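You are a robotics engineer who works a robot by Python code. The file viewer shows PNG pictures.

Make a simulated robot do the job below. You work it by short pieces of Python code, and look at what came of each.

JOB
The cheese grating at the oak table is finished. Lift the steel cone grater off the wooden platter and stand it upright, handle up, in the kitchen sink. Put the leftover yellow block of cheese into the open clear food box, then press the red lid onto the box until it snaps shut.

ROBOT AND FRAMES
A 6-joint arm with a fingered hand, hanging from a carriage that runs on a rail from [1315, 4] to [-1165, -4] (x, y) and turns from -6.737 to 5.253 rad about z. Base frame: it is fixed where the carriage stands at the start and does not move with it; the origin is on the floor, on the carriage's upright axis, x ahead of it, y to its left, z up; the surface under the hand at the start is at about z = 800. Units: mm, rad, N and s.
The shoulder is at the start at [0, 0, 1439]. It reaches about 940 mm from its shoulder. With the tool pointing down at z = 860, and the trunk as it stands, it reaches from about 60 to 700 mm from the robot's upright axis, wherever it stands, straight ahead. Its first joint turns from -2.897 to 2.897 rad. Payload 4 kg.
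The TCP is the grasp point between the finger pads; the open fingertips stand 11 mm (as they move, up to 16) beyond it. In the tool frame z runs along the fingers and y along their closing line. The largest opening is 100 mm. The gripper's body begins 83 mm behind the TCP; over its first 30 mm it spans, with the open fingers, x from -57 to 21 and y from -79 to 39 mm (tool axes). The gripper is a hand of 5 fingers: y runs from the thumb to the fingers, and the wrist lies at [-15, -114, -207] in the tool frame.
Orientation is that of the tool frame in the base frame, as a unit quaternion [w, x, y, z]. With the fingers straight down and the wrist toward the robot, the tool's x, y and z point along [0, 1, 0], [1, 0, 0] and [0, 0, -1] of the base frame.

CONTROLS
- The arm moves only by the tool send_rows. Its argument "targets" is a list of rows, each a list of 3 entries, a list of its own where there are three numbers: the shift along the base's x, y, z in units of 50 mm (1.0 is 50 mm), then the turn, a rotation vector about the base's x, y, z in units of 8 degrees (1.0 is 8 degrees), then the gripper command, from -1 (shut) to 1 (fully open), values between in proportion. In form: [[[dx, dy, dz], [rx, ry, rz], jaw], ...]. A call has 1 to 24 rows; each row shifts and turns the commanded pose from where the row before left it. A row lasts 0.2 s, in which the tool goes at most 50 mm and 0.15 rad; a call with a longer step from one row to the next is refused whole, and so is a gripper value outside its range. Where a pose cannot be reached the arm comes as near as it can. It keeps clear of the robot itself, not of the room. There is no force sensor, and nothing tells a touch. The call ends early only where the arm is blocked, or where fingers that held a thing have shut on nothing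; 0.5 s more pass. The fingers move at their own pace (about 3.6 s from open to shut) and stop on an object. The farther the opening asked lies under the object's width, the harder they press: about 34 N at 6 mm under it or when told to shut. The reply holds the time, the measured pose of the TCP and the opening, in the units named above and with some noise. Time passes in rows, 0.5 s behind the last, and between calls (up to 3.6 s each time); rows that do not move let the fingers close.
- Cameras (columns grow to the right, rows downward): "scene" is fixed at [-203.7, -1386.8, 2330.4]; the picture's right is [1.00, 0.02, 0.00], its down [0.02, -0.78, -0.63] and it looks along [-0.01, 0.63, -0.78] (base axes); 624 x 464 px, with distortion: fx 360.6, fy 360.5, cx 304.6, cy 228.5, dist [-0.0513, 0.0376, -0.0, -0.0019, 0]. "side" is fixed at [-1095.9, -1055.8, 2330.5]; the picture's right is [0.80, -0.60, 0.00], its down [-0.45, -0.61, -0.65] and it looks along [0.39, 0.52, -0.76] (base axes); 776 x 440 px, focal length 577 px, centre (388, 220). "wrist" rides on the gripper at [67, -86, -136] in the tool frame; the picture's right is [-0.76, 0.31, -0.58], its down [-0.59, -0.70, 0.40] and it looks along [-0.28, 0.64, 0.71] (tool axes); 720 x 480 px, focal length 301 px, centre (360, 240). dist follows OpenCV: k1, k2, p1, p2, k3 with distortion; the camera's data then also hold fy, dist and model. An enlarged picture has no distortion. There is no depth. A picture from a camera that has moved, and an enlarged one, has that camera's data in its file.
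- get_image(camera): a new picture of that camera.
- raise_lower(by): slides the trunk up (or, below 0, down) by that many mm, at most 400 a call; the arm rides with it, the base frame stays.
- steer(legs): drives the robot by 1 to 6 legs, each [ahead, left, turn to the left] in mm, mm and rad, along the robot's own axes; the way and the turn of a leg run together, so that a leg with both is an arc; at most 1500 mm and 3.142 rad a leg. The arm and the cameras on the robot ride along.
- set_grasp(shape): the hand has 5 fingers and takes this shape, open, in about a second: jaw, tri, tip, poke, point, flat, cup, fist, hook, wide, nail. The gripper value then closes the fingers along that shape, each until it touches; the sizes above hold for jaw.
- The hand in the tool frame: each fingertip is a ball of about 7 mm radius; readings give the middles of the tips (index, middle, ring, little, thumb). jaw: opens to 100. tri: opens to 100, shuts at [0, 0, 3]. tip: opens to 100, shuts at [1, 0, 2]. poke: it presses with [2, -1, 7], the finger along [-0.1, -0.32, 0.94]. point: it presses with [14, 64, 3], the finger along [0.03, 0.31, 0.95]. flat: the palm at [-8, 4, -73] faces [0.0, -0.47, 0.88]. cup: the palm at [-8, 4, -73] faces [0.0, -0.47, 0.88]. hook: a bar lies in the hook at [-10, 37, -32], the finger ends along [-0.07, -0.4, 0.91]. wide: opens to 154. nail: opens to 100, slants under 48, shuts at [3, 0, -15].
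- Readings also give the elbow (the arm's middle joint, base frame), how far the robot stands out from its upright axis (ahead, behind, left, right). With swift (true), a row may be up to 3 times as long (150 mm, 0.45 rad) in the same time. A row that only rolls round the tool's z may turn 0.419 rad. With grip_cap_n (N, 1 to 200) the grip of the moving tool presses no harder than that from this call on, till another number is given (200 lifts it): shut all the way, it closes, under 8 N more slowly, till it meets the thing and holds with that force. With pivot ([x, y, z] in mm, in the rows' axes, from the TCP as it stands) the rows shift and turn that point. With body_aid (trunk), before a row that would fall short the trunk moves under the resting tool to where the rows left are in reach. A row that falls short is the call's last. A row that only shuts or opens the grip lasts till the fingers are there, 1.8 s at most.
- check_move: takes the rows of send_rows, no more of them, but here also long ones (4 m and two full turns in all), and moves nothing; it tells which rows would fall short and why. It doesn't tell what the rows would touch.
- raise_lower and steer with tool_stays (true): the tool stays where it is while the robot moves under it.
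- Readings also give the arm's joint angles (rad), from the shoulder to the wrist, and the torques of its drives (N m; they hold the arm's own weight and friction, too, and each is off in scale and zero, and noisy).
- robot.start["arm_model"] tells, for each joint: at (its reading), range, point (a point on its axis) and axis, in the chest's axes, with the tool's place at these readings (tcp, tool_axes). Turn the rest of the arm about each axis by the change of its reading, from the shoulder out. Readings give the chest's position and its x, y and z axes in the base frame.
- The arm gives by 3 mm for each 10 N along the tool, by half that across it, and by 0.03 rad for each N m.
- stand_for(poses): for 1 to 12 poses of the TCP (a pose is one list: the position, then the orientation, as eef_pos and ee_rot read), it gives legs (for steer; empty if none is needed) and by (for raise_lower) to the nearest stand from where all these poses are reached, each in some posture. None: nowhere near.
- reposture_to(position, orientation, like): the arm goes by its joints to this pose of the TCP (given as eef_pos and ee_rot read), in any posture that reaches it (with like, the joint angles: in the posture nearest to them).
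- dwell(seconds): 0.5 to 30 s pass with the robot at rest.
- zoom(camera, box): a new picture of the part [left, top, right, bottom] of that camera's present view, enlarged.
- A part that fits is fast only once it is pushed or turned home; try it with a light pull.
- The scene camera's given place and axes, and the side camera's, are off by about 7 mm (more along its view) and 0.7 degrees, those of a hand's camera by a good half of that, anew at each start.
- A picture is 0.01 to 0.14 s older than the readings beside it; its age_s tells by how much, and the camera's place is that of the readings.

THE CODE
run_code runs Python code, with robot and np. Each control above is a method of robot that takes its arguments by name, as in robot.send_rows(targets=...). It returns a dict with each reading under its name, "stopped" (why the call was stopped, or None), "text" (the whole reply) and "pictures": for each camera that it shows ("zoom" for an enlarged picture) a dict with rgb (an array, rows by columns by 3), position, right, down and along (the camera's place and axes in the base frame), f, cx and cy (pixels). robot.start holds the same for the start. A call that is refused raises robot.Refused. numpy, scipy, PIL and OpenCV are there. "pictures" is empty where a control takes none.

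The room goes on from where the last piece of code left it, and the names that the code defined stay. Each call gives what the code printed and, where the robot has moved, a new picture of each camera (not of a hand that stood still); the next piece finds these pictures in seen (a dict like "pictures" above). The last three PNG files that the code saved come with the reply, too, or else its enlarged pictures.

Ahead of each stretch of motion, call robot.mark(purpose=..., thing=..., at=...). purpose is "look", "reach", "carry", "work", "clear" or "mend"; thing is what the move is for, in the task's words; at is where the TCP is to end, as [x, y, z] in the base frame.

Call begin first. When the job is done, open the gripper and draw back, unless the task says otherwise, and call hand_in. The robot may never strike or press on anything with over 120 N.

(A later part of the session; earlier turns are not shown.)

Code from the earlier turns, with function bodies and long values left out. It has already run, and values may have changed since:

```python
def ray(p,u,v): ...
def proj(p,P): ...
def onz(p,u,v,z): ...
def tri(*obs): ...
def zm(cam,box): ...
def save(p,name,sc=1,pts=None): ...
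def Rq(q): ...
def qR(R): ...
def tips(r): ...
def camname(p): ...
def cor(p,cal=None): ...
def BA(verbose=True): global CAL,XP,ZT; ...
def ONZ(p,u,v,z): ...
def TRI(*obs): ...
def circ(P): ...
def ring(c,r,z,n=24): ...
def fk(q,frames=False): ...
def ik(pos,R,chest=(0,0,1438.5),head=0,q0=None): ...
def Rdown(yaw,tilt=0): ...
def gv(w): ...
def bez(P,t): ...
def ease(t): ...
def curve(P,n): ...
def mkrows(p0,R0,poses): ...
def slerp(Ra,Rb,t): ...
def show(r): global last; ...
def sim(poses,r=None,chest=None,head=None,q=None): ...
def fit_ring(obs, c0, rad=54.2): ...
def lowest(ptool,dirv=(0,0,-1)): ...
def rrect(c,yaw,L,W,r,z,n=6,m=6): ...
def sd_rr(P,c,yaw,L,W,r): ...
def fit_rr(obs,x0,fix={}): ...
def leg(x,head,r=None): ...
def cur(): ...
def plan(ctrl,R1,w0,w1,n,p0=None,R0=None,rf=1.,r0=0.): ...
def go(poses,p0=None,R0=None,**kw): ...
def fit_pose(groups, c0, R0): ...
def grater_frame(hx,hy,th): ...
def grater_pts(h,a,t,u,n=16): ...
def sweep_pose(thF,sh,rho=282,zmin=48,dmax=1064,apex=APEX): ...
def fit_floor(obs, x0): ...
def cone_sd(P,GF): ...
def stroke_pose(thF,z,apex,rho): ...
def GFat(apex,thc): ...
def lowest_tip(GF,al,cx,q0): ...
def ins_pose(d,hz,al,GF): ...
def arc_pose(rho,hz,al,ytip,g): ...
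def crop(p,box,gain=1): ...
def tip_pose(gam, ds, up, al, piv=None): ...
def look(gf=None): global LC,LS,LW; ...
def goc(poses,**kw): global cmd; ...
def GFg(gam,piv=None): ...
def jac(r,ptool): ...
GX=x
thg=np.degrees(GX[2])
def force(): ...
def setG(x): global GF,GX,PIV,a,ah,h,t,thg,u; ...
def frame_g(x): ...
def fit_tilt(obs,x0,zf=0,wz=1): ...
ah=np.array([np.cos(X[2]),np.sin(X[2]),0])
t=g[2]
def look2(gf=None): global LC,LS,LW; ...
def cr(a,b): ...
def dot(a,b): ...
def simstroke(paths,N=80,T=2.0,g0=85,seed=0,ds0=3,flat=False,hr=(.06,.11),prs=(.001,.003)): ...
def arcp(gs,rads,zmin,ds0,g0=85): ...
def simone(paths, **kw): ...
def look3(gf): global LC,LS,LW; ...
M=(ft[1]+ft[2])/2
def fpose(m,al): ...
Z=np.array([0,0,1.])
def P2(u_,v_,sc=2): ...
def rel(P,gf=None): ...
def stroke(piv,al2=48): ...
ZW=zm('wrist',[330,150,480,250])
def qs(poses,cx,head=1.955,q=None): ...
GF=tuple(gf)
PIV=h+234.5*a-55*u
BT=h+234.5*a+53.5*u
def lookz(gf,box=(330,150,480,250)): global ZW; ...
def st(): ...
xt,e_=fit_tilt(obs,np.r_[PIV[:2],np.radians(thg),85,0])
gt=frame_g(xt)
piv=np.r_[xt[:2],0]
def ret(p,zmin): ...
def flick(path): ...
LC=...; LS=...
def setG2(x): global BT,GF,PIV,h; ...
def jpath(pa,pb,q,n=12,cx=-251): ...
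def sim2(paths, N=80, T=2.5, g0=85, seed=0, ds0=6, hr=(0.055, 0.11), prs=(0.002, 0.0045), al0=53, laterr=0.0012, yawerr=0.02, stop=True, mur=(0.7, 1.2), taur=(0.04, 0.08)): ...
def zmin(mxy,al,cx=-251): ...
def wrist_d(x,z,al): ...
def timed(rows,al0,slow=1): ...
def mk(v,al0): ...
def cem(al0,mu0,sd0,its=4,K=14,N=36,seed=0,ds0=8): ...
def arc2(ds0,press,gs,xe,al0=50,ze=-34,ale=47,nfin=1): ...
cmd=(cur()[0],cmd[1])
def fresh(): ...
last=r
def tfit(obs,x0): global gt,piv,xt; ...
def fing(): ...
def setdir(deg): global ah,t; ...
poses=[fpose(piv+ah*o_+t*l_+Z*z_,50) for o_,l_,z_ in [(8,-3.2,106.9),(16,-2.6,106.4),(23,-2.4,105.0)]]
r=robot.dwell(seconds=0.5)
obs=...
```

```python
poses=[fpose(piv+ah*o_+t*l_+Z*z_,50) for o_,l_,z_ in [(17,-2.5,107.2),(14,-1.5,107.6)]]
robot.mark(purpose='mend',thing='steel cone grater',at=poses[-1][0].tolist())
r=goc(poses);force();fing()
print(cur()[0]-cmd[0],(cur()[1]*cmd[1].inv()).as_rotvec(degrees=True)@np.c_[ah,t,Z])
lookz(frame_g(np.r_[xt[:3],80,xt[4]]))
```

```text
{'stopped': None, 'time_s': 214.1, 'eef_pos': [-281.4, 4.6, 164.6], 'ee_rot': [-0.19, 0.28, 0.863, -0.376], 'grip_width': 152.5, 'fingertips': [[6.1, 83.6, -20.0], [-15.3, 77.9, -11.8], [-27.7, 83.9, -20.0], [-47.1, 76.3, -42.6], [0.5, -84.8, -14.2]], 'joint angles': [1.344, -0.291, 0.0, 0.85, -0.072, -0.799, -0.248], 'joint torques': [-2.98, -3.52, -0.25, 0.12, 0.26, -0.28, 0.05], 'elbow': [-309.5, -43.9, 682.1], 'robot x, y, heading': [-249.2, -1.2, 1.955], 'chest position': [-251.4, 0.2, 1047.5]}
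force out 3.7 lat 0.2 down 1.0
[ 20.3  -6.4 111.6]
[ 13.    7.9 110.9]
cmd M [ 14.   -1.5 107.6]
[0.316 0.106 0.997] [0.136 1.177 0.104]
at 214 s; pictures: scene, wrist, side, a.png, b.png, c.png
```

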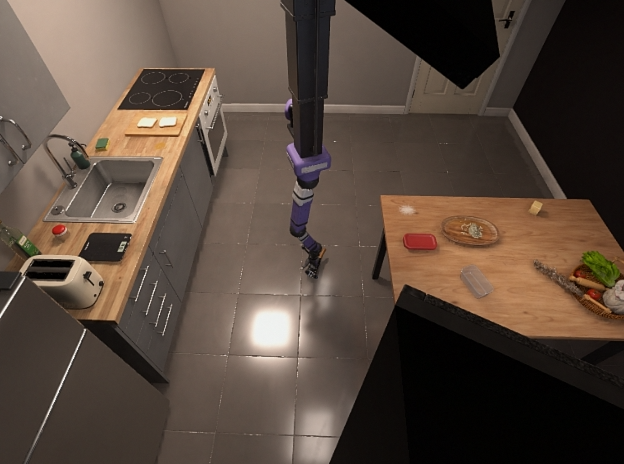

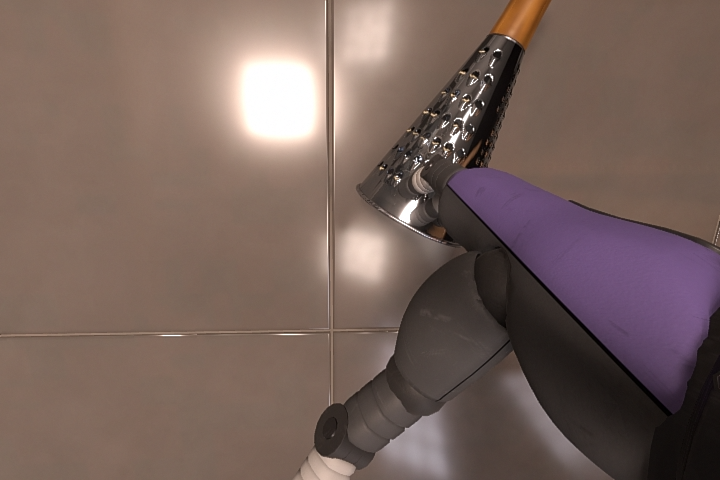

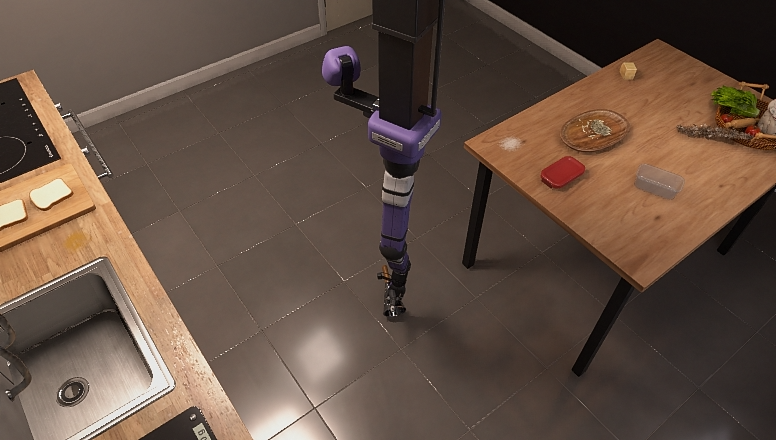

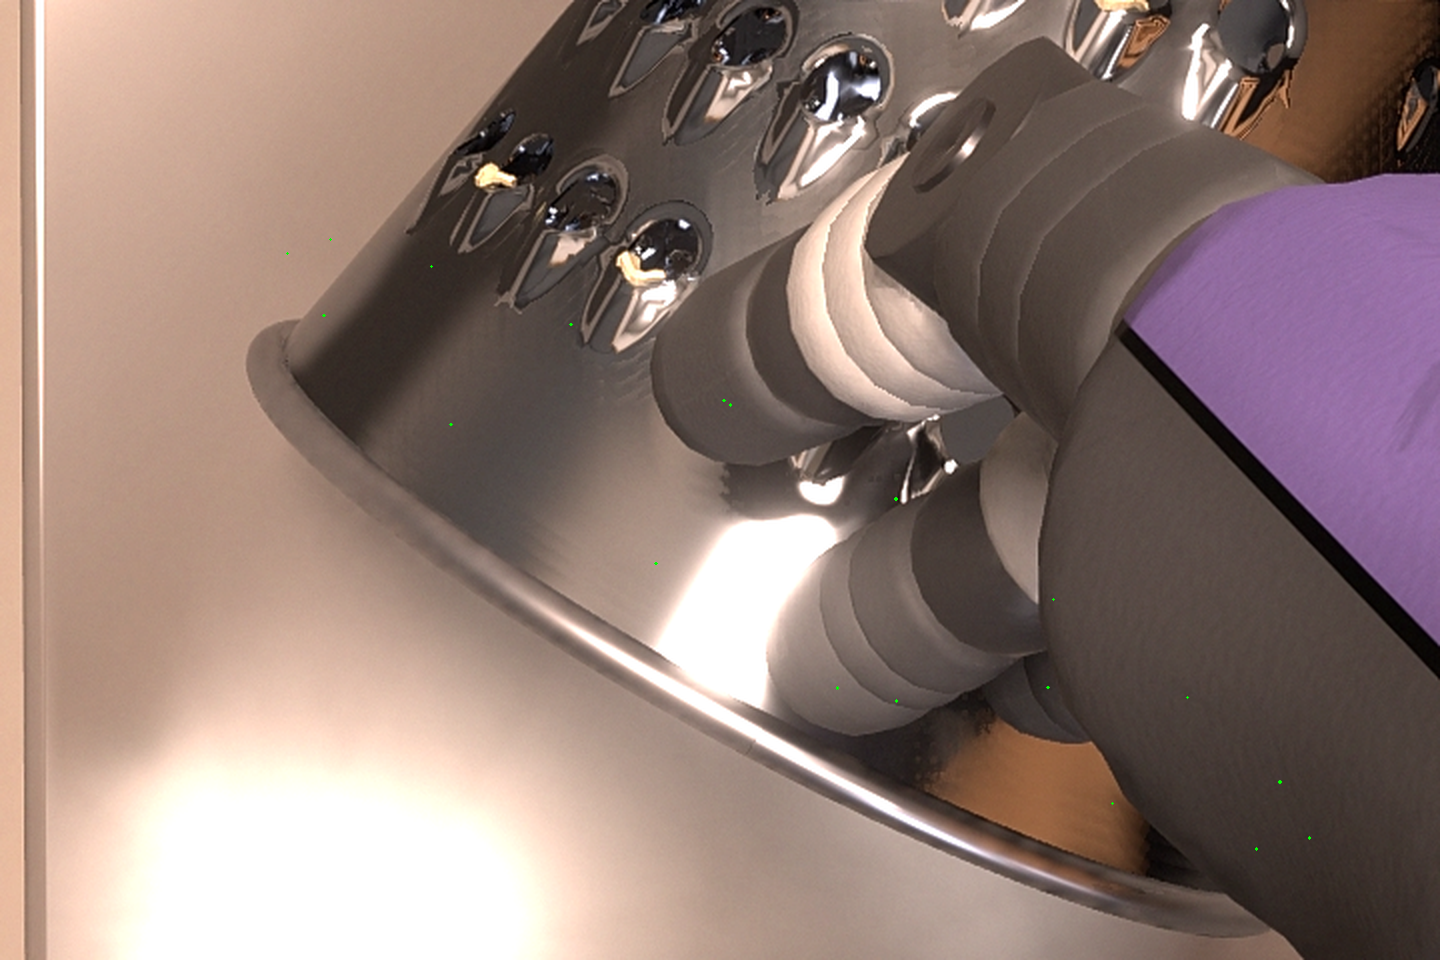

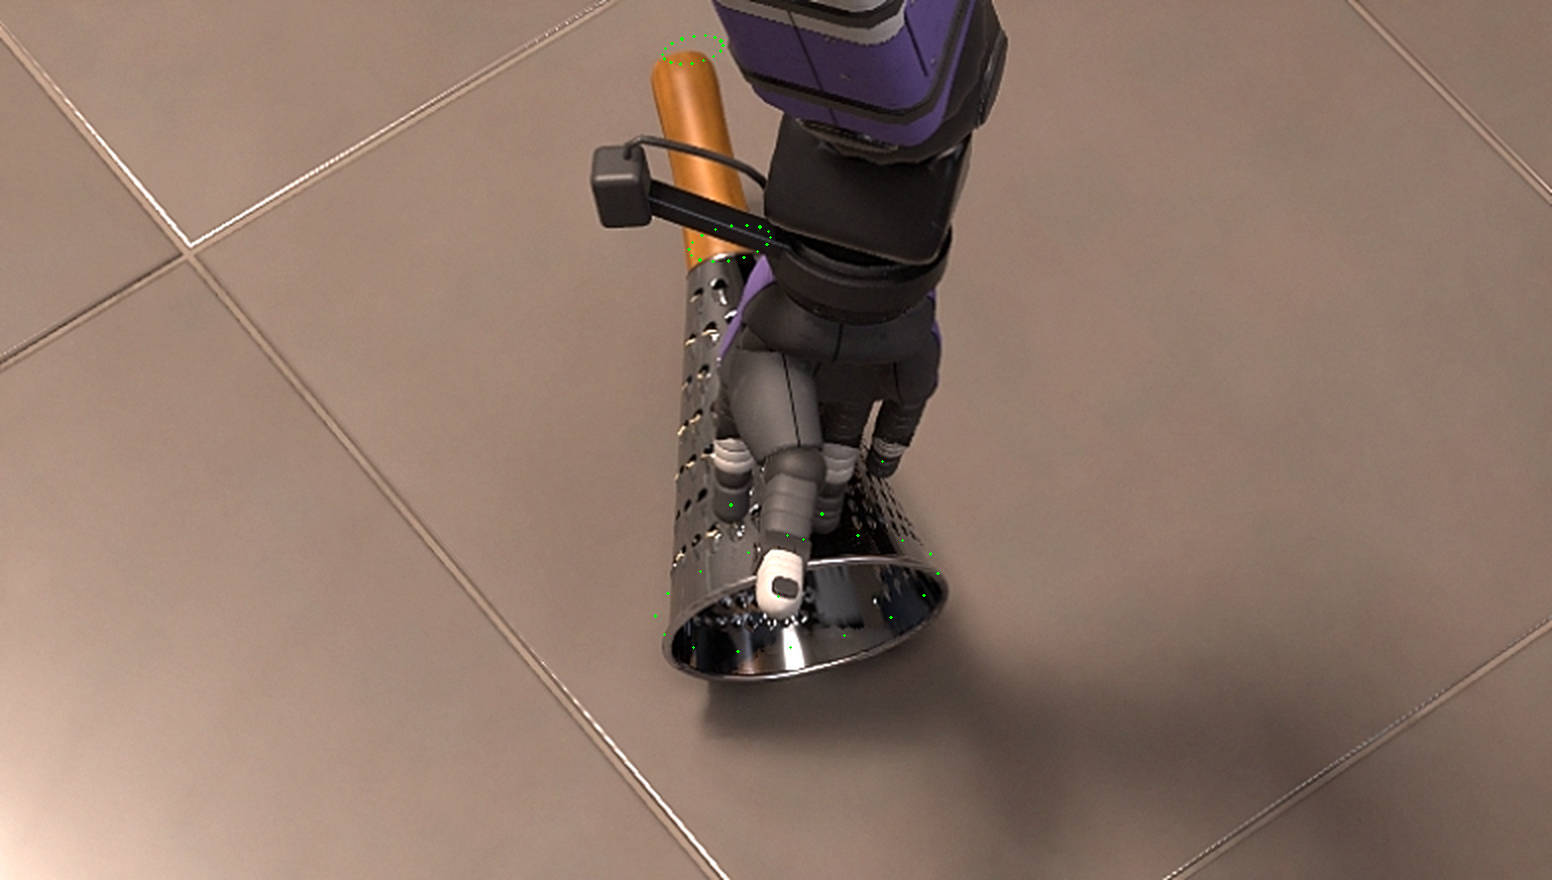

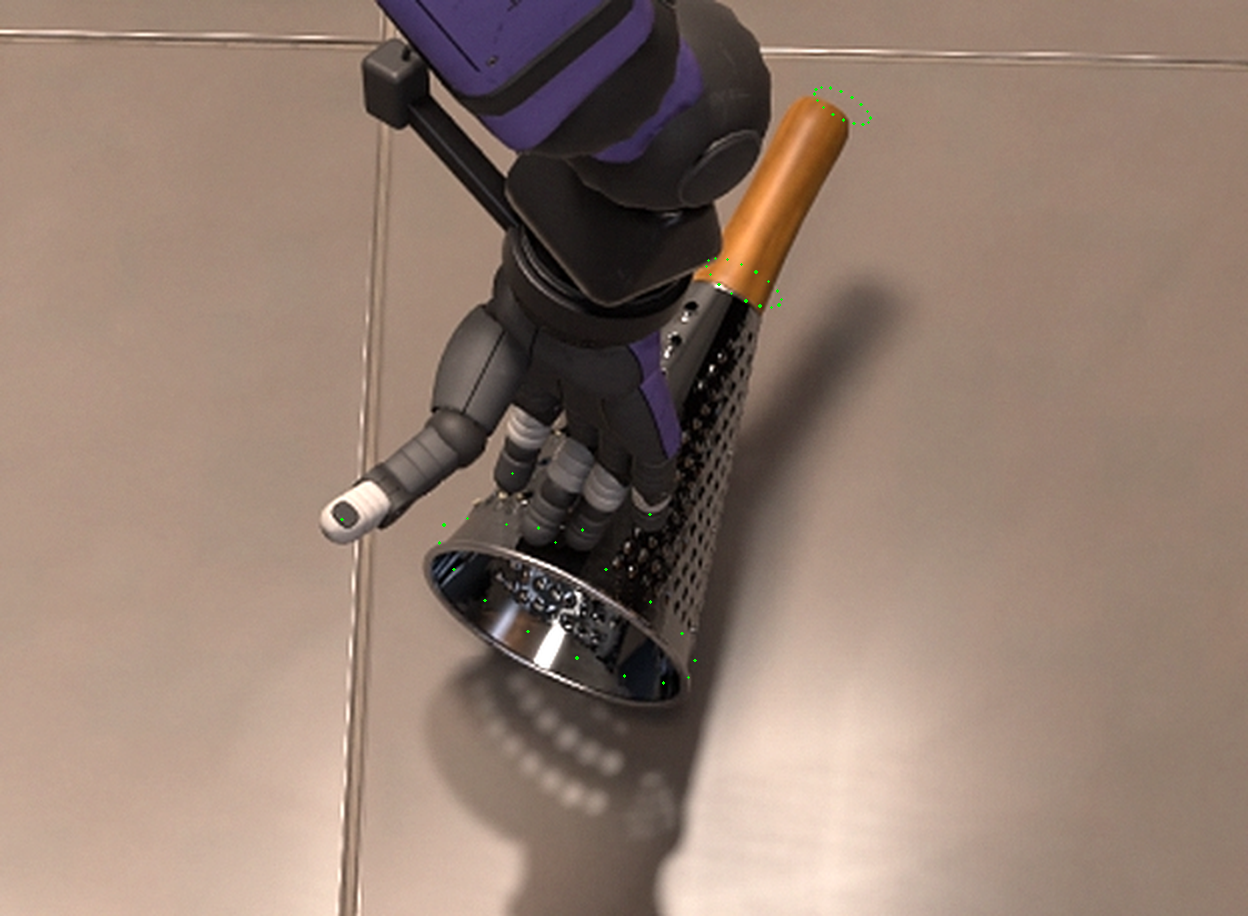

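```python
obs=[(ZW,'rim',*P2(*p)) for p in [(267,368),(380,500),(520,605),(700,705),(900,808),(1100,885),(1220,913)]]
obs+=[(LW,'collar',509,45)]
obs+=[(LS,'rim',*P2(*p)) for p in [(666,648),(760,679),(946,590),(870,559),(720,592),(880,651)]]+[(LS,'end',*P2(684,66))]
obs+=[(LC,'rim',*P2(*p)) for p in [(426,567),(470,546),(685,686),(640,705),(510,655),(610,597)]]+[(LC,'end',*P2(821,117)),(LC,'collar',*P2(729,299))]
tfit(obs,np.r_[xt[:2]+12*ah[:2],xt[2],81,xt[4]])
setdir(np.degrees(xt[2]));fing()
rows=[(14,-1,106.6,50),(28,-1,104.3,50.5),(40,-.5,100.6,51),(50,0,96,51.5),(56,0,87,51.5),(60,0,79,51),(62,0,73.6,50.5)]
poses=[fpose(piv+ah*o_+t*l_+Z*z_,al) for o_,l_,z_,al in rows];sim(poses)
print(robot.check_move(targets=mkrows(*cmd,poses))['text'])
for z_ in (72,71,70):
  for al in (50.5,48):
    print(z_,al,robot.check_move(targets=mkrows(*cmd,poses[:-1]+[fpose(piv+ah*62+Z*z_,al)]))['text'][:150].split('\n')[0])
```

```text
[-224.217   51.207   -2.008   80.673   -2.592] -115.03521808133318 1.4
[[ 22.7 -26.9  60. ]
 [  7.5  -8.8  59. ]
 [ 14.1   5.7  57.2]
 [ 23.6  29.7  73.9]]
[ 11.1  -8.5 111.6]
[  3.8   5.8 110.9]
cmd M [  4.8  -3.6 107.6]
[ 10.8  -8.8 111.6]
[  4.    5.7 110.9]
cmd M [  4.7  -3.7 107.6]
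[-283.   -5.  163.] [ 1.41 -0.28  0.    0.81 -0.04 -0.79 -0.33] 0.0 [-309.  -35.  681.] [-197.   37.  379.]
[-289.  -17.  161.] [ 1.48 -0.29  0.    0.8  -0.01 -0.78 -0.42] 0.0 [-314.  -32.  681.] [-201.   27.  376.]
[-293.  -28.  158.] [ 1.55 -0.28  0.    0.76  0.03 -0.76 -0.51] 0.0 [-314.  -27.  681.] [-205.   18.  373.]
[-297.  -37.  154.] [ 1.62 -0.27  0.    0.71  0.06 -0.73 -0.59] 0.0 [-310.  -20.  680.] [-208.   11.  368.]
[-299.  -42.  145.] [ 1.69 -0.22  0.    0.6   0.08 -0.66 -0.67] 0.0 [-295.  -12.  677.] [-210.    5.  359.]
[-301.  -46.  136.] [ 1.78 -0.16  0.    0.46  0.1  -0.56 -0.76] 0.0 [-273.   -4.  675.] [-213.   -1.  351.]
[-302.  -49.  130.] [ 1.86 -0.05  0.    0.21  0.11 -0.42 -0.83] 0.1 [-232.    2.  675.] [-215.   -5.  346.]
every row is in reach
fingertips at the last pose, as now bent (base frame): [[-268.0, 11.0, 79.0], [-257.0, -10.0, 76.0], [-241.0, -10.0, 75.0], [-217.0, -14.0, 93.0], [-322.0, -87.0, 205.0]]
72 50.5 every row is in reach
72 48 every row is in reach
71 50.5 every row is in reach
71 48 every row is in reach
70 50.5 would fall short: row 7 (row 7: the arm is stretched; short by 4.0 mm and 0.0 rad; no clear posture reaches the last pose from here; with body_aid the
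70 48 would fall short: row 7 (row 7: the arm is stretched; short by 5.0 mm and 0.017 rad; no clear posture reaches the last pose from here; with body_aid t
at 214 s; pictures: scene, wrist, side
```

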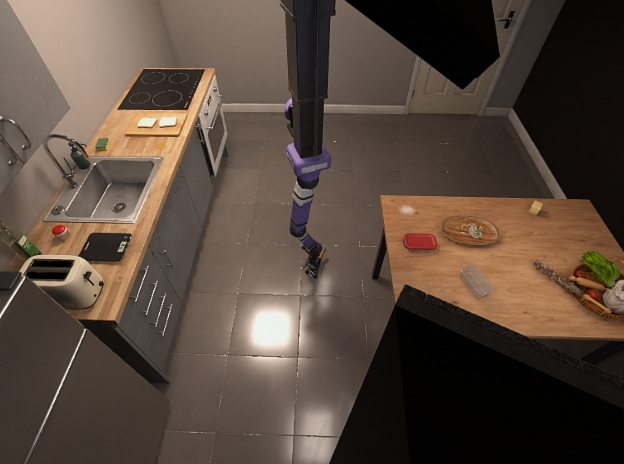

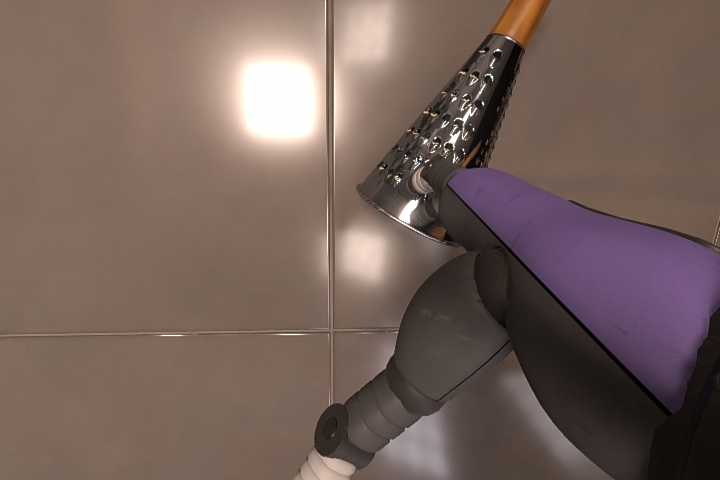

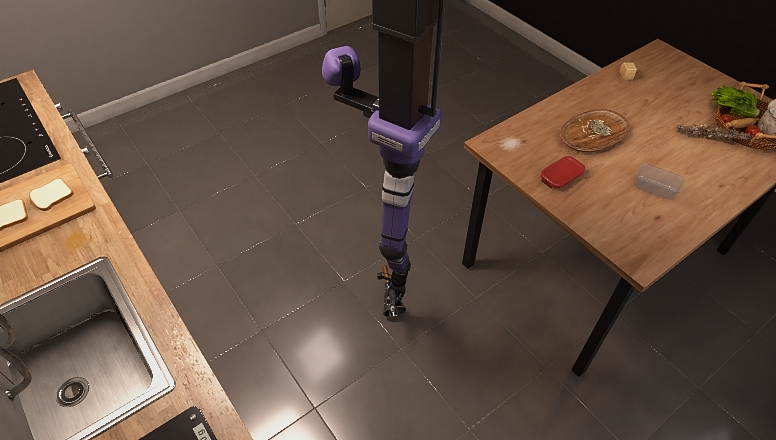

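```python
rows=[(16,-2.8,106.9,50),(32,-2.3,103.4,50.5),(48,-1.8,96.6,51.3),(55,-1.5,87,51.3),(60,-1.3,78.5,51),(62,-1.2,73.8,50.3)]
poses=[fpose(piv+ah*o_+t*l_+Z*z_,al) for o_,l_,z_,al in rows]
robot.mark(purpose='mend',thing='steel cone grater',at=poses[-1][0].tolist())
r=goc(poses);force();fing()
print(cur()[0]-cmd[0],(cur()[1]*cmd[1].inv()).as_rotvec(degrees=True)@np.c_[ah,t,Z])
lookz(frame_g(np.r_[xt[:2]-18*ah[:2],xt[2],36,xt[4]]))
```

```text
{'stopped': None, 'time_s': 215.8, 'eef_pos': [-301.9, -49.5, 131.3], 'ee_rot': [-0.195, 0.28, 0.857, -0.386], 'grip_width': 153.9, 'fingertips': [[6.1, 83.6, -20.0], [-10.0, 87.2, -19.4], [-27.7, 83.9, -20.0], [-47.1, 76.3, -42.6], [0.5, -84.8, -14.2]], 'joint angles': [1.861, -0.103, 0.0, 0.326, 0.103, -0.476, -0.84], 'joint torques': [-2.96, -2.16, -0.37, -0.68, -0.08, -0.47, 0.02], 'elbow': [-251.4, -0.7, 677.5], 'robot x, y, heading': [-249.1, -1.2, 1.955], 'chest position': [-251.4, -0.2, 1047.5]}
force out 2.5 lat -1.6 down 13.3
[57.1 -7.1 75. ]
[63.1  9.9 75.9]
cmd M [62.  -1.2 73.8]
[ 1.665 -1.277  1.167] [-0.211  0.088 -0.089]
at 216 s; pictures: scene, wrist, side, a.png, b.png, c.png
```

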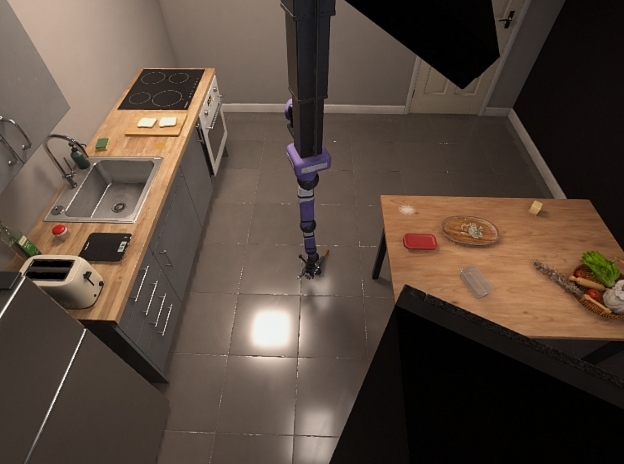

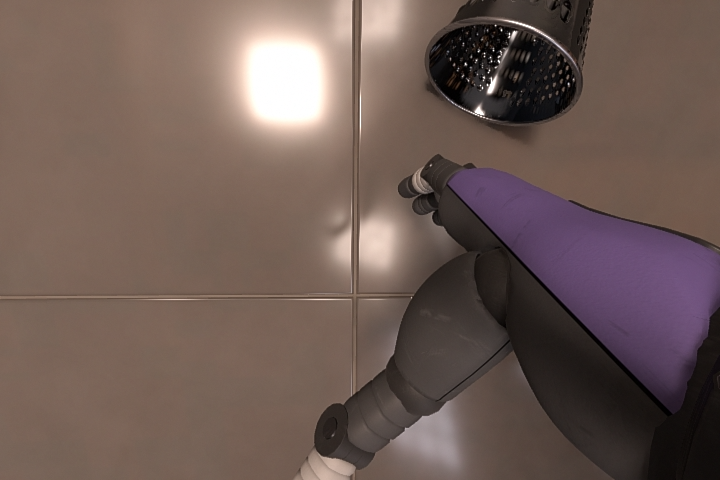

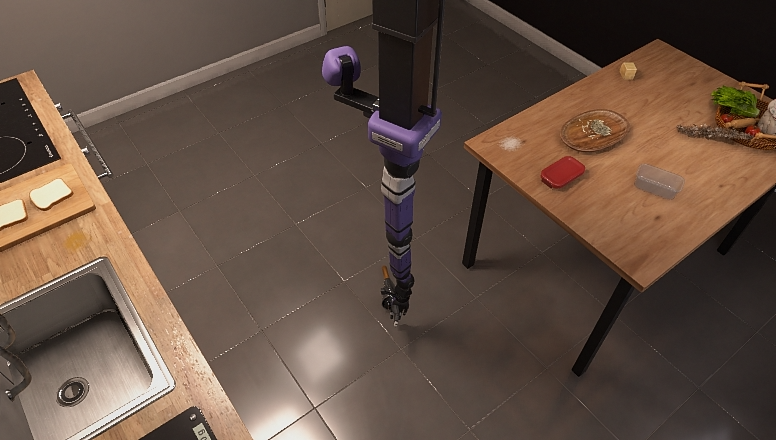

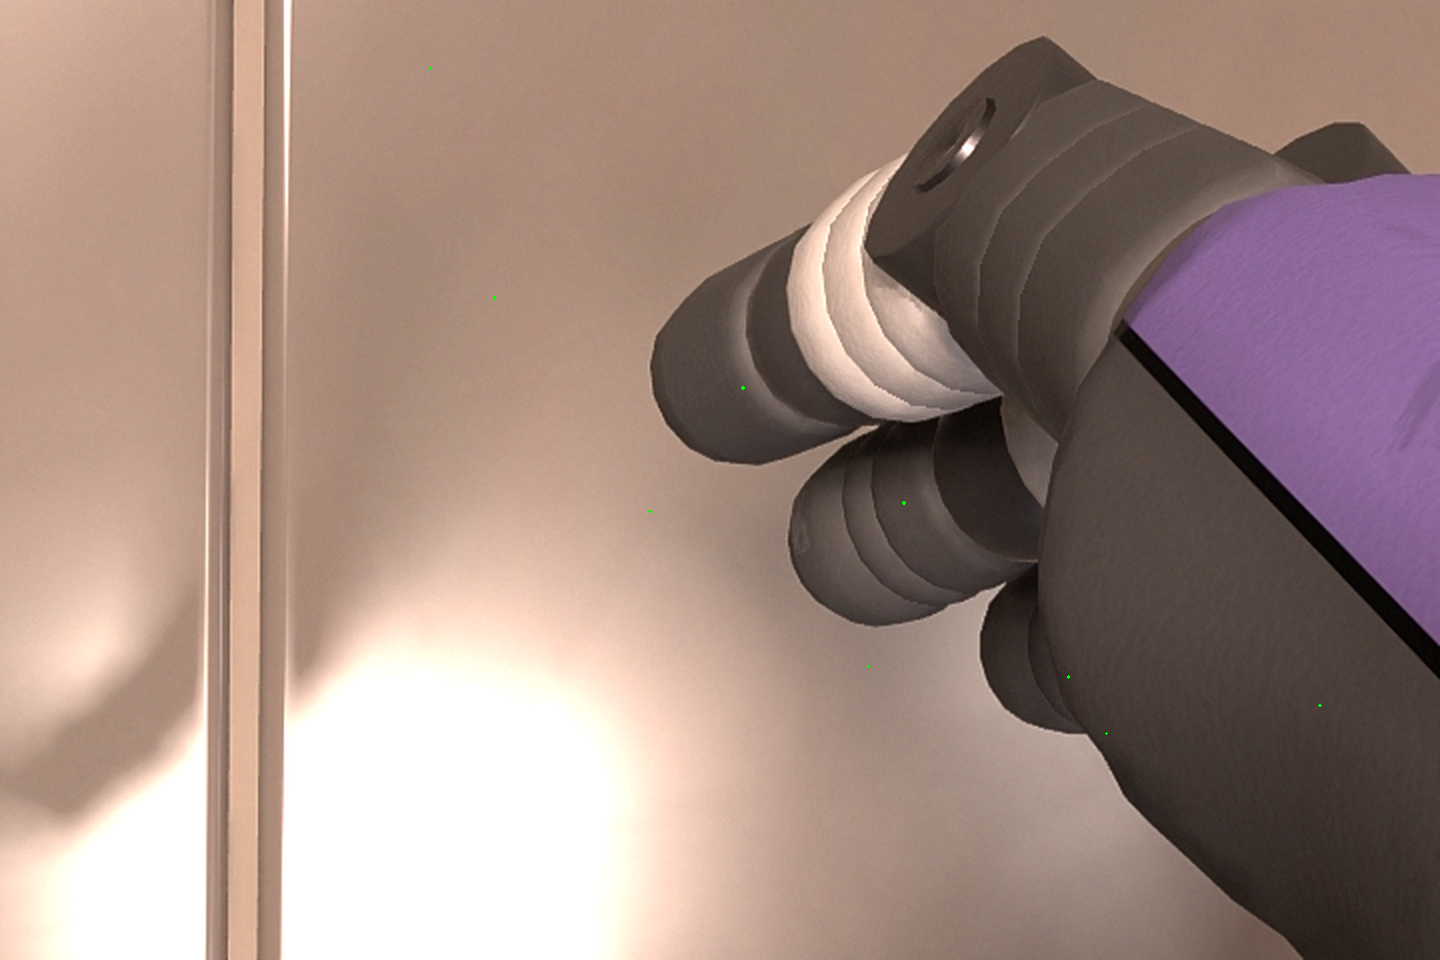

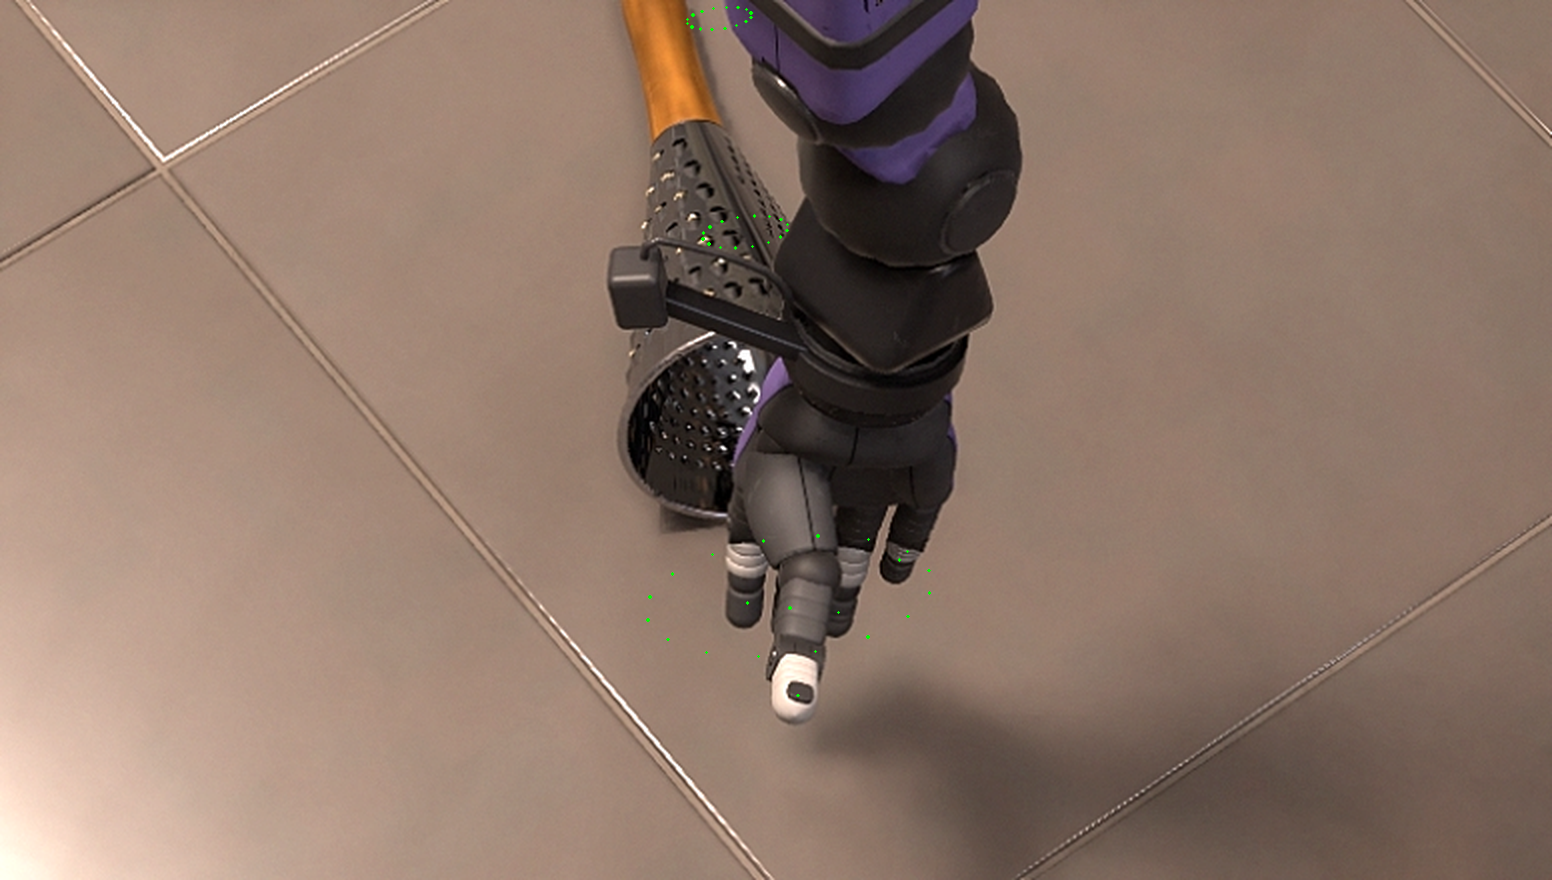

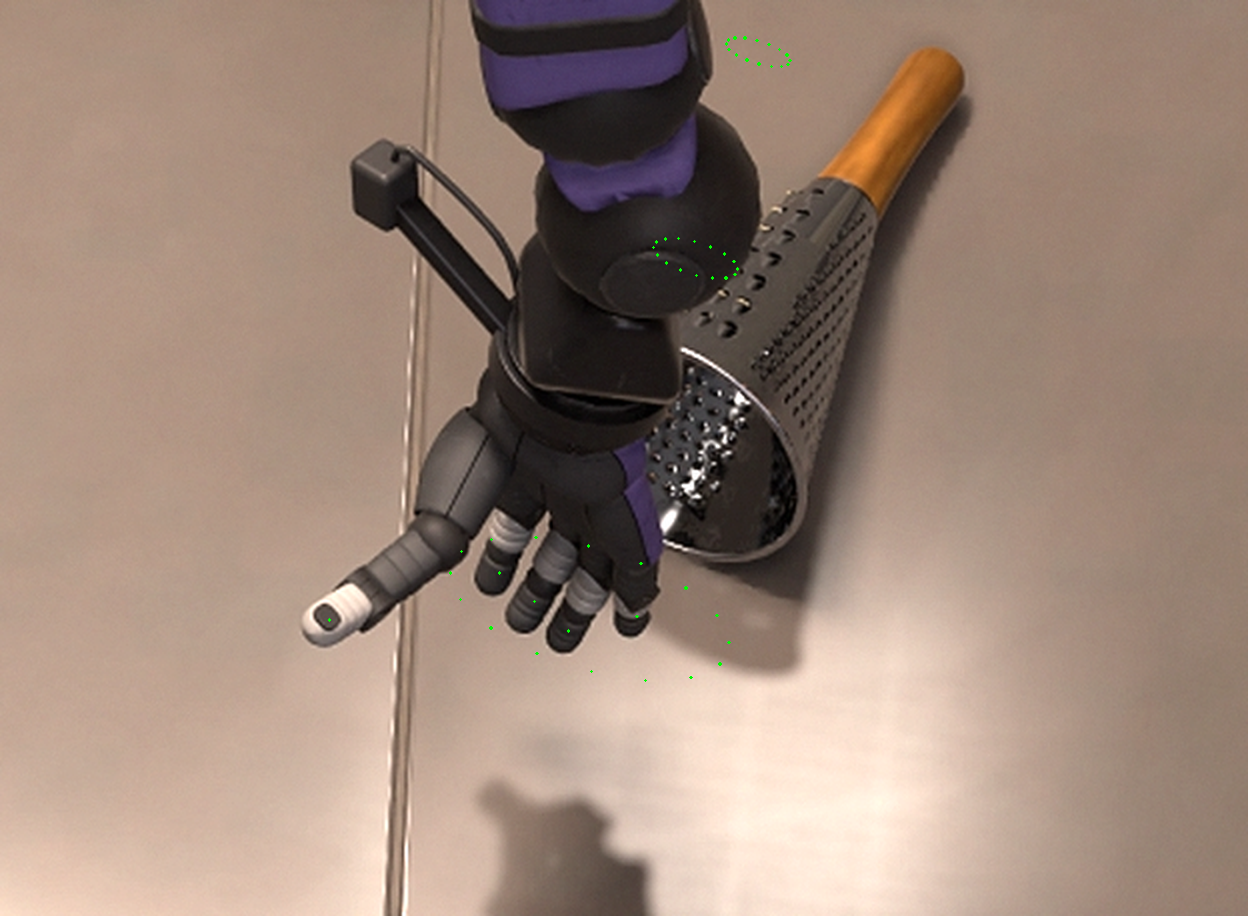

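```python
obs=[(LW,'rim',*p) for p in [(426,58),(445,30),(490,19),(550,38),(581,80),(565,112),(515,125),(460,107)]]
obs+=[(LS,'rim',*P2(*p)) for p in [(621,440),(650,495),(710,516),(660,362)]]+[(LS,'collar',*P2(686,135))]
obs+=[(LC,'rim',*P2(*p)) for p in [(700,356),(770,412),(805,490),(745,560),(680,547)]]+[(LC,'end',*P2(936,70)),(LC,'collar',*P2(846,199))]
x5,e_=fit_floor(obs,GX[:3]);print(x5,e_,np.degrees(x5[2]))
aho,to=ah.copy(),t.copy();setG2(x5);print(PIV,(PIV-piv)@aho,(PIV-piv)@to,BT)
path2=[(.2,o_-4.7,z_-107.6,al-50) for o_,l_,z_,al in rows]
for mur in ((.3,.45),(.45,.6),(.6,.8),(.8,1.2)):
    o=sim2([path2],N=120,T=2.4,g0=80.7,ds0=11,prs=(.003,.0045),al0=50,mur=mur)
    fell=o['gam'][0]>95
    print(mur,'done',o['done'][0].reshape(6,-1).mean(1),'fell',fell.reshape(6,-1).mean(1),'foot',np.percentile(o['foot'][0,fell,0],[10,50,90]).round() if fell.any() else '','yaw',np.percentile(abs(o['yaw'][0,fell]),[10,50,90]).round() if fell.any() else '','gmin',np.percentile(o['gmin'][0,fell],[10,50,90]).round() if fell.any() else '','held',np.percentile(o['gam'][0,~fell],[10,50,90]).round() if (~fell).any() else '')
```

```text
[-103.359  295.556   -2.013   -2.317] 1.3 -115.33903359620233
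[-206.301   78.164   -3.927] -32.00664144800022 4.824939798290489 [-198.079   95.527  102.858]
(0.3, 0.45) done [0.55 0.05 0.   0.   0.   0.  ] fell [0.05 0.15 0.45 0.6  0.4  0.35] foot [-92. -69. -32.] yaw [ 66.  82. 101.] gmin [35. 37. 42.] held [15. 34. 39.]
(0.45, 0.6) done [0.1 0.  0.  0.  0.  0. ] fell [0.05 0.1  0.35 0.55 0.25 0.35] foot [-90. -60. -37.] yaw [ 69.  90. 133.] gmin [35. 38. 42.] held [33. 34. 36.]
(0.6, 0.8) done [0. 0. 0. 0. 0. 0.] fell [0.05 0.1  0.35 0.55 0.2  0.25] foot [-62. -39. -19.] yaw [ 72. 105. 165.] gmin [35. 38. 41.] held [33. 34. 36.]
(0.8, 1.2) done [0. 0. 0. 0. 0. 0.] fell [0.05 0.05 0.2  0.4  0.2  0.15] foot [-44. -33.   4.] yaw [ 77. 128. 174.] gmin [36. 39. 42.] held [33. 34. 36.]
at 216 s; pictures: none, as the robot has not moved
```

```python
tg=BT-3.5*ah-1.2*t;tg[2]=117.5
mc=cmd[0]+cmd[1].apply(M)
poses=[fpose(np.r_[(mc+(tg-mc)*k)[:2],z_],50) for k,z_ in [(.03,78),(.15,92),(.4,112),(.7,123),(.92,122),(1,118),(1,117.5)]]
robot.mark(purpose='mend',thing='steel cone grater',at=poses[-1][0].tolist())
r=goc(poses)
print(tips(last)[:3]);print(rel(tips(last)[:3]));print(cur()[0]-cmd[0],(cur()[1]*cmd[1].inv()).as_rotvec(degrees=True));force()
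lookz(GF)
```

```text
{'stopped': None, 'time_s': 218.0, 'eef_pos': [-245.1, 52.2, 173.2], 'ee_rot': [-0.186, 0.26, 0.864, -0.388], 'grip_width': 153.9, 'fingertips': [[6.1, 83.6, -20.0], [-11.6, 84.2, -17.3], [-27.7, 83.9, -20.0], [-47.1, 76.3, -42.6], [0.5, -84.8, -14.2]], 'joint angles': [1.189, -0.178, 0.0, 0.812, -0.119, -0.885, -0.099], 'joint torques': [-1.5, -1.18, -0.21, 2.6, -0.44, -0.18, -0.07], 'elbow': [-272.3, -22.1, 677.6], 'robot x, y, heading': [-249.2, -1.2, 1.955], 'chest position': [-251.1, -0.0, 1047.5]}
[[-213.968  114.406  122.334]
 [-201.119  102.679  118.054]
 [-186.99    94.495  118.056]]
[[  6.7 -22.4  74.5]
 [  2.4  -5.8  69.4]
 [  1.1  10.5  69.1]]
[ 2.742 -0.731 -0.303] [0.164 0.205 0.026]
force out 2.1 lat 0.7 down -9.3
at 218 s; pictures: scene, wrist, side, a.png, b.png, c.png
```

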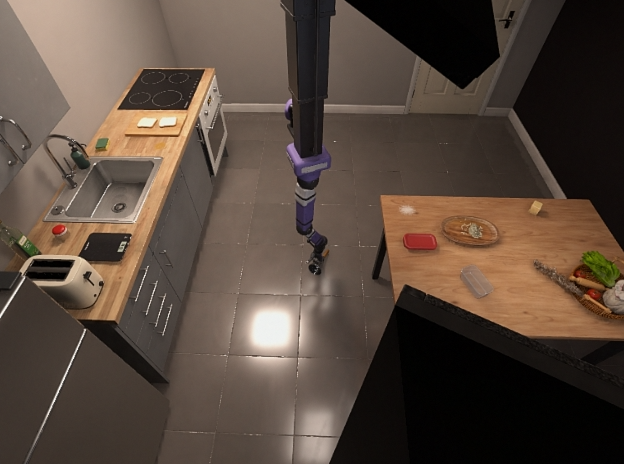

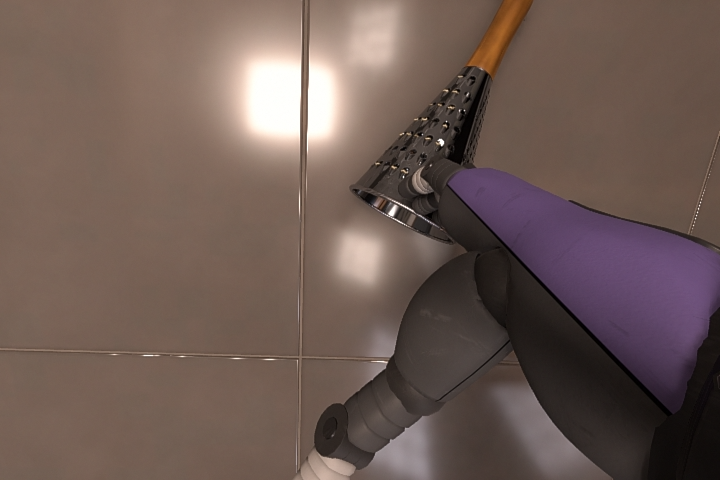

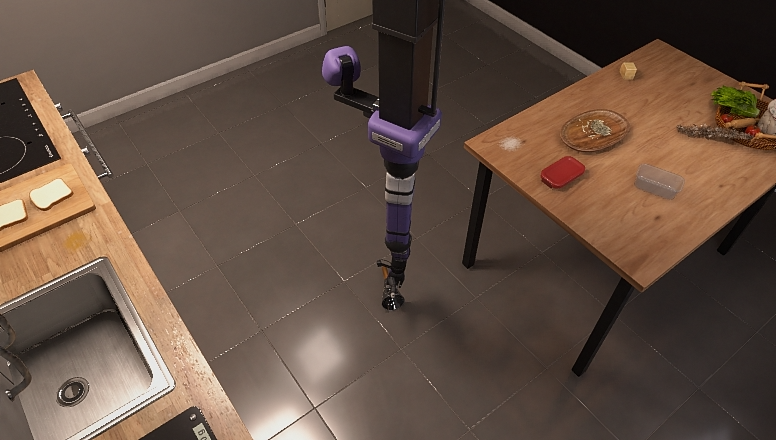

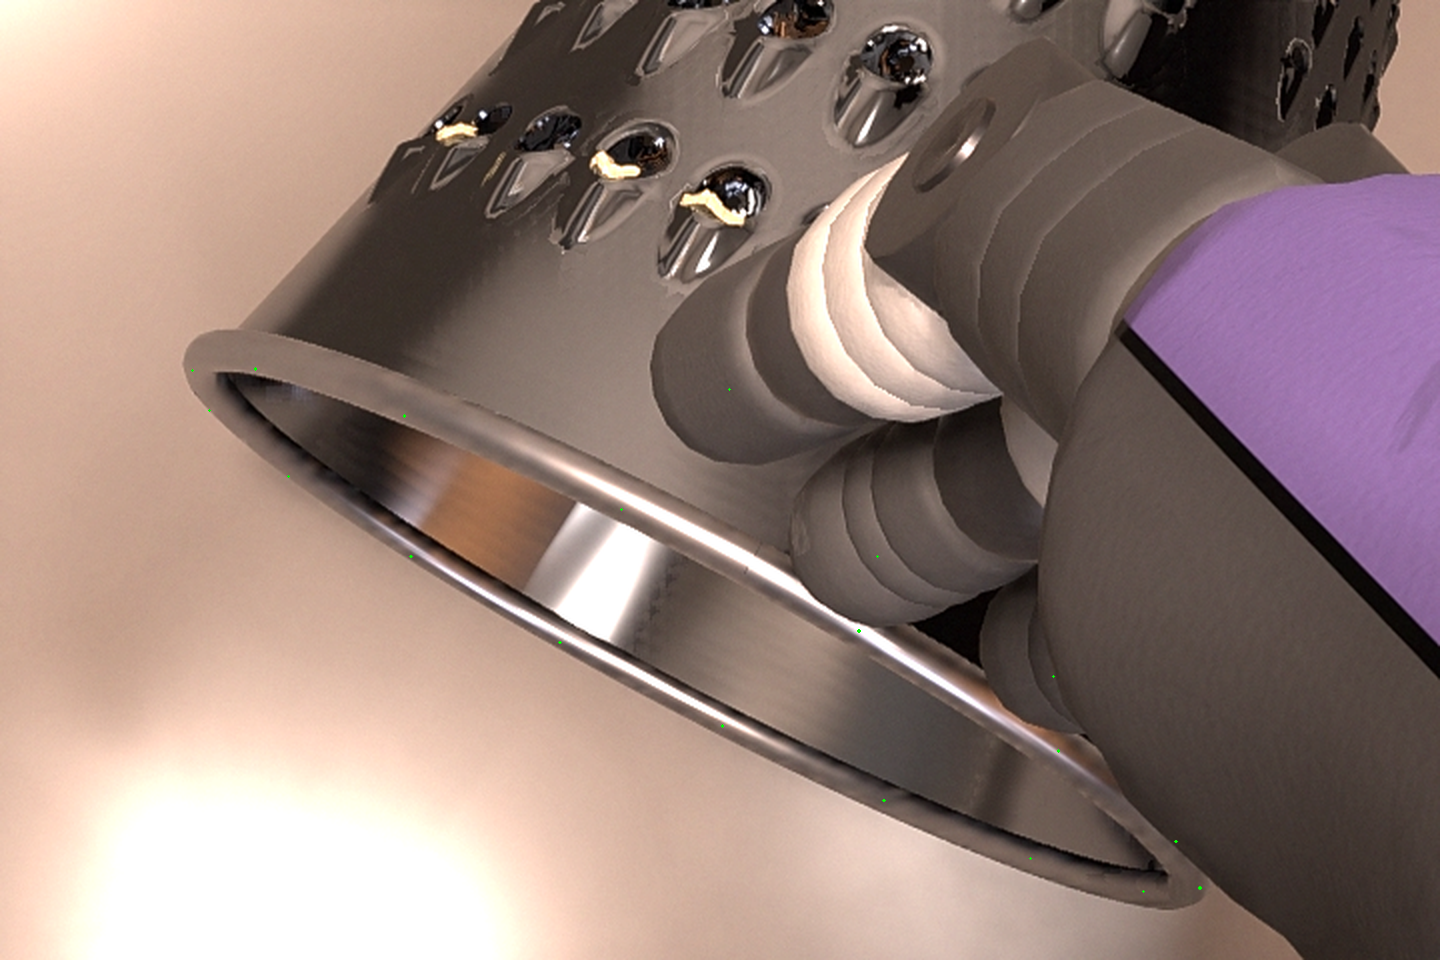

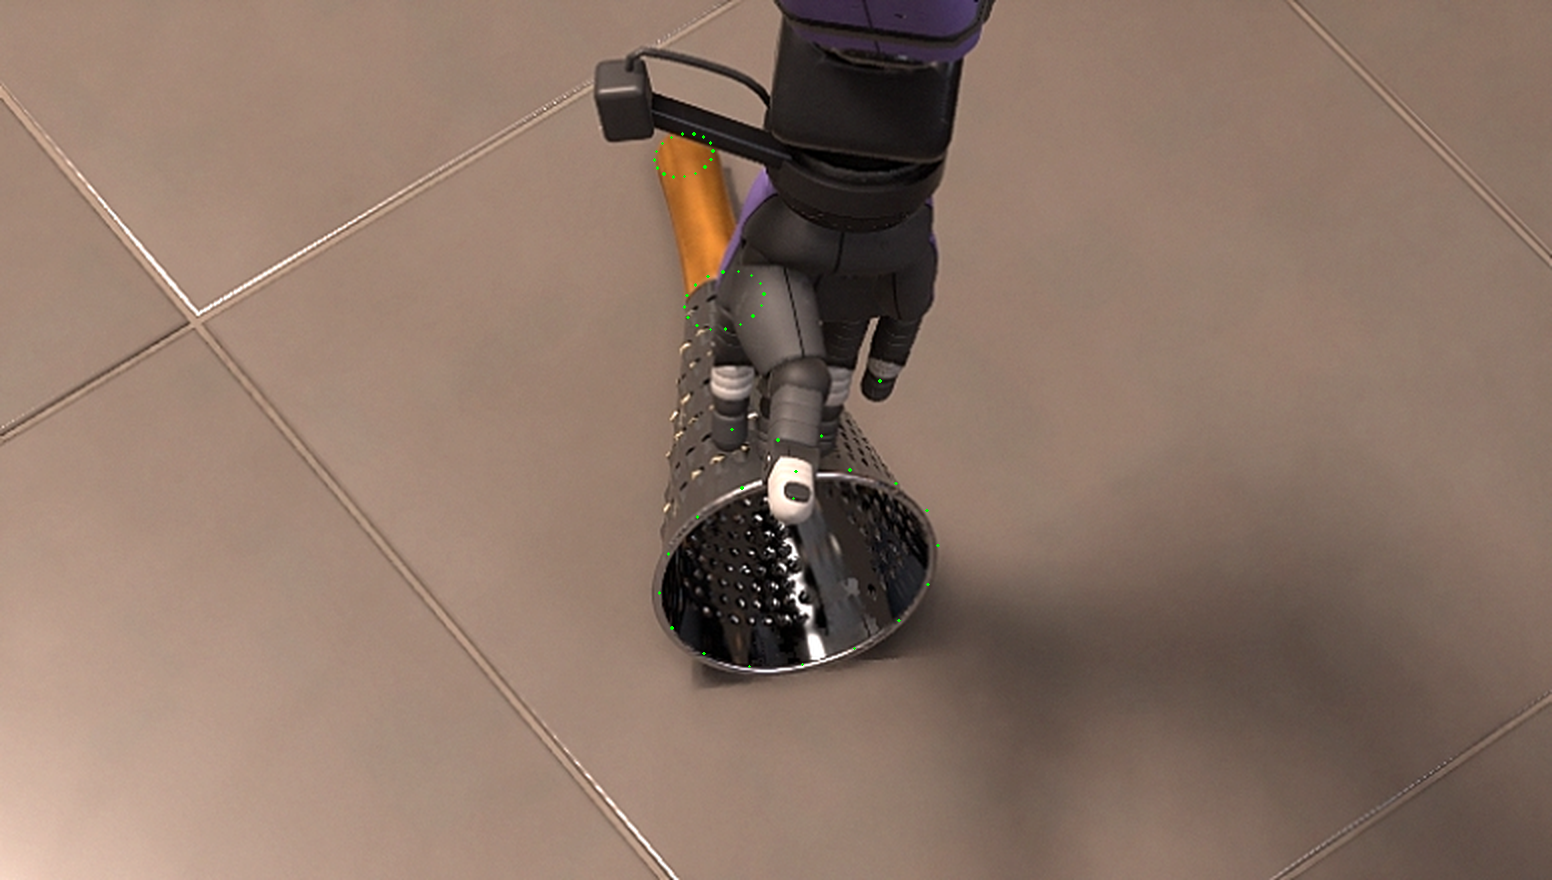

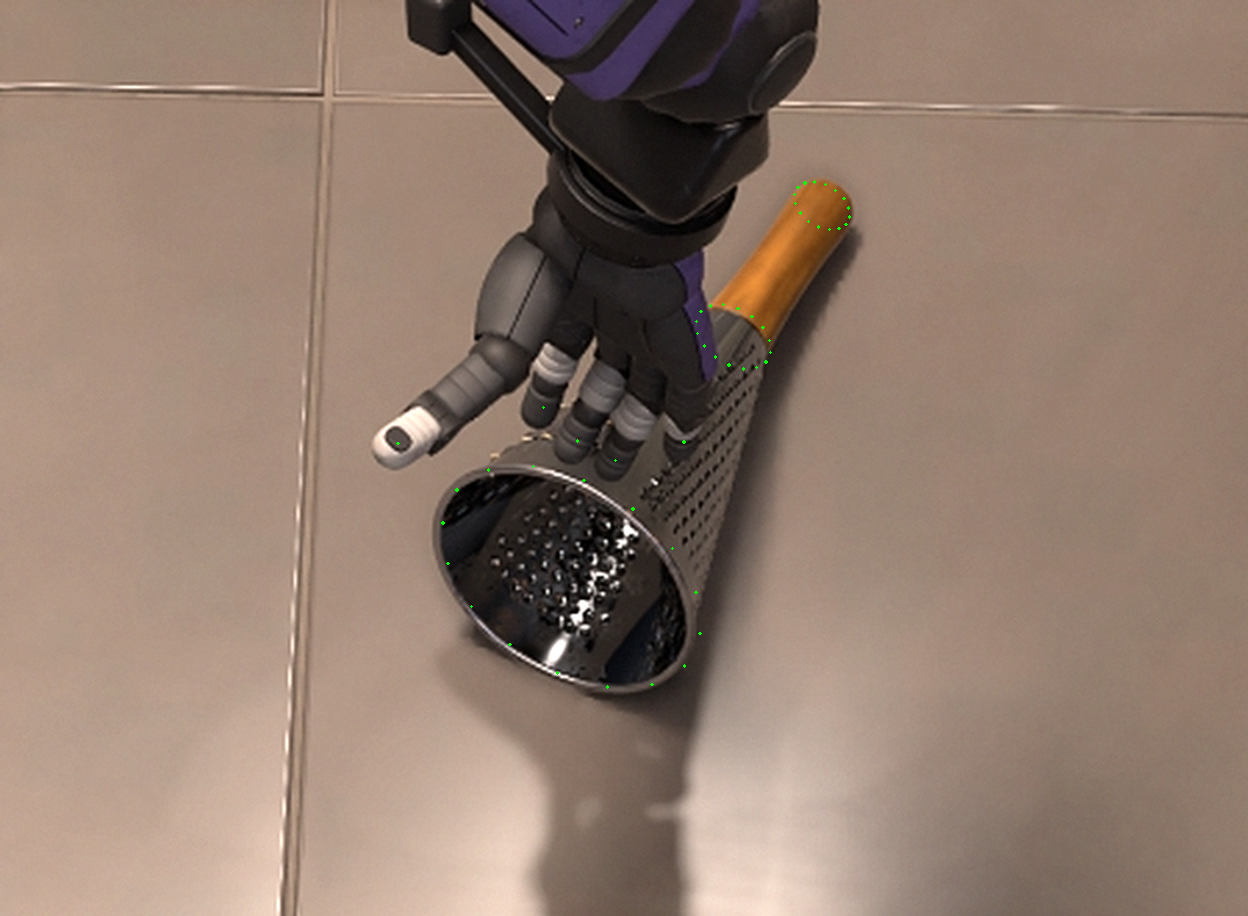

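```python
piv=np.r_[PIV[:2],0];fing()
rows=[(-21.5,-2,111.5),(-20.5,-3,107),(-17,-4,104.6),(-11,-4.2,104.3),(-5,-4.2,104.5),(0,-4.2,105),(3,-3.8,106)]
poses=[fpose(piv+ah*o_+t*l_+Z*z_,50) for o_,l_,z_ in rows]
robot.mark(purpose='mend',thing='steel cone grater',at=poses[-1][0].tolist())
r=goc(poses);force();fing()
lookz(frame_g(np.r_[piv[:2],np.radians(thg),83,-2.3]))
```

```text
[-24.4  -5.8 118.1]
[-23.   10.5 118.1]
cmd M [-22.7  -1.2 117.5]
{'stopped': None, 'time_s': 219.8, 'eef_pos': [-256.2, 36.0, 163.5], 'ee_rot': [-0.179, 0.26, 0.873, -0.372], 'grip_width': 153.3, 'fingertips': [[6.1, 83.6, -20.0], [-11.6, 84.2, -15.6], [-27.7, 83.9, -20.0], [-47.1, 76.3, -42.6], [0.5, -84.8, -14.2]], 'joint angles': [1.236, -0.215, 0.0, 0.794, -0.099, -0.801, -0.168], 'joint torques': [-2.46, -4.65, -0.24, -0.66, 0.26, -1.0, 0.1], 'elbow': [-282.7, -31.6, 679.0], 'robot x, y, heading': [-249.2, -1.2, 1.955], 'chest position': [-250.9, 0.6, 1047.4]}
force out 4.9 lat 0.1 down 0.9
[ -5.9  -9.1 109.9]
[ -5.8   7.5 111.1]
cmd M [  3.   -3.8 106. ]
at 220 s; pictures: scene, wrist, side, a.png, b.png, c.png
```

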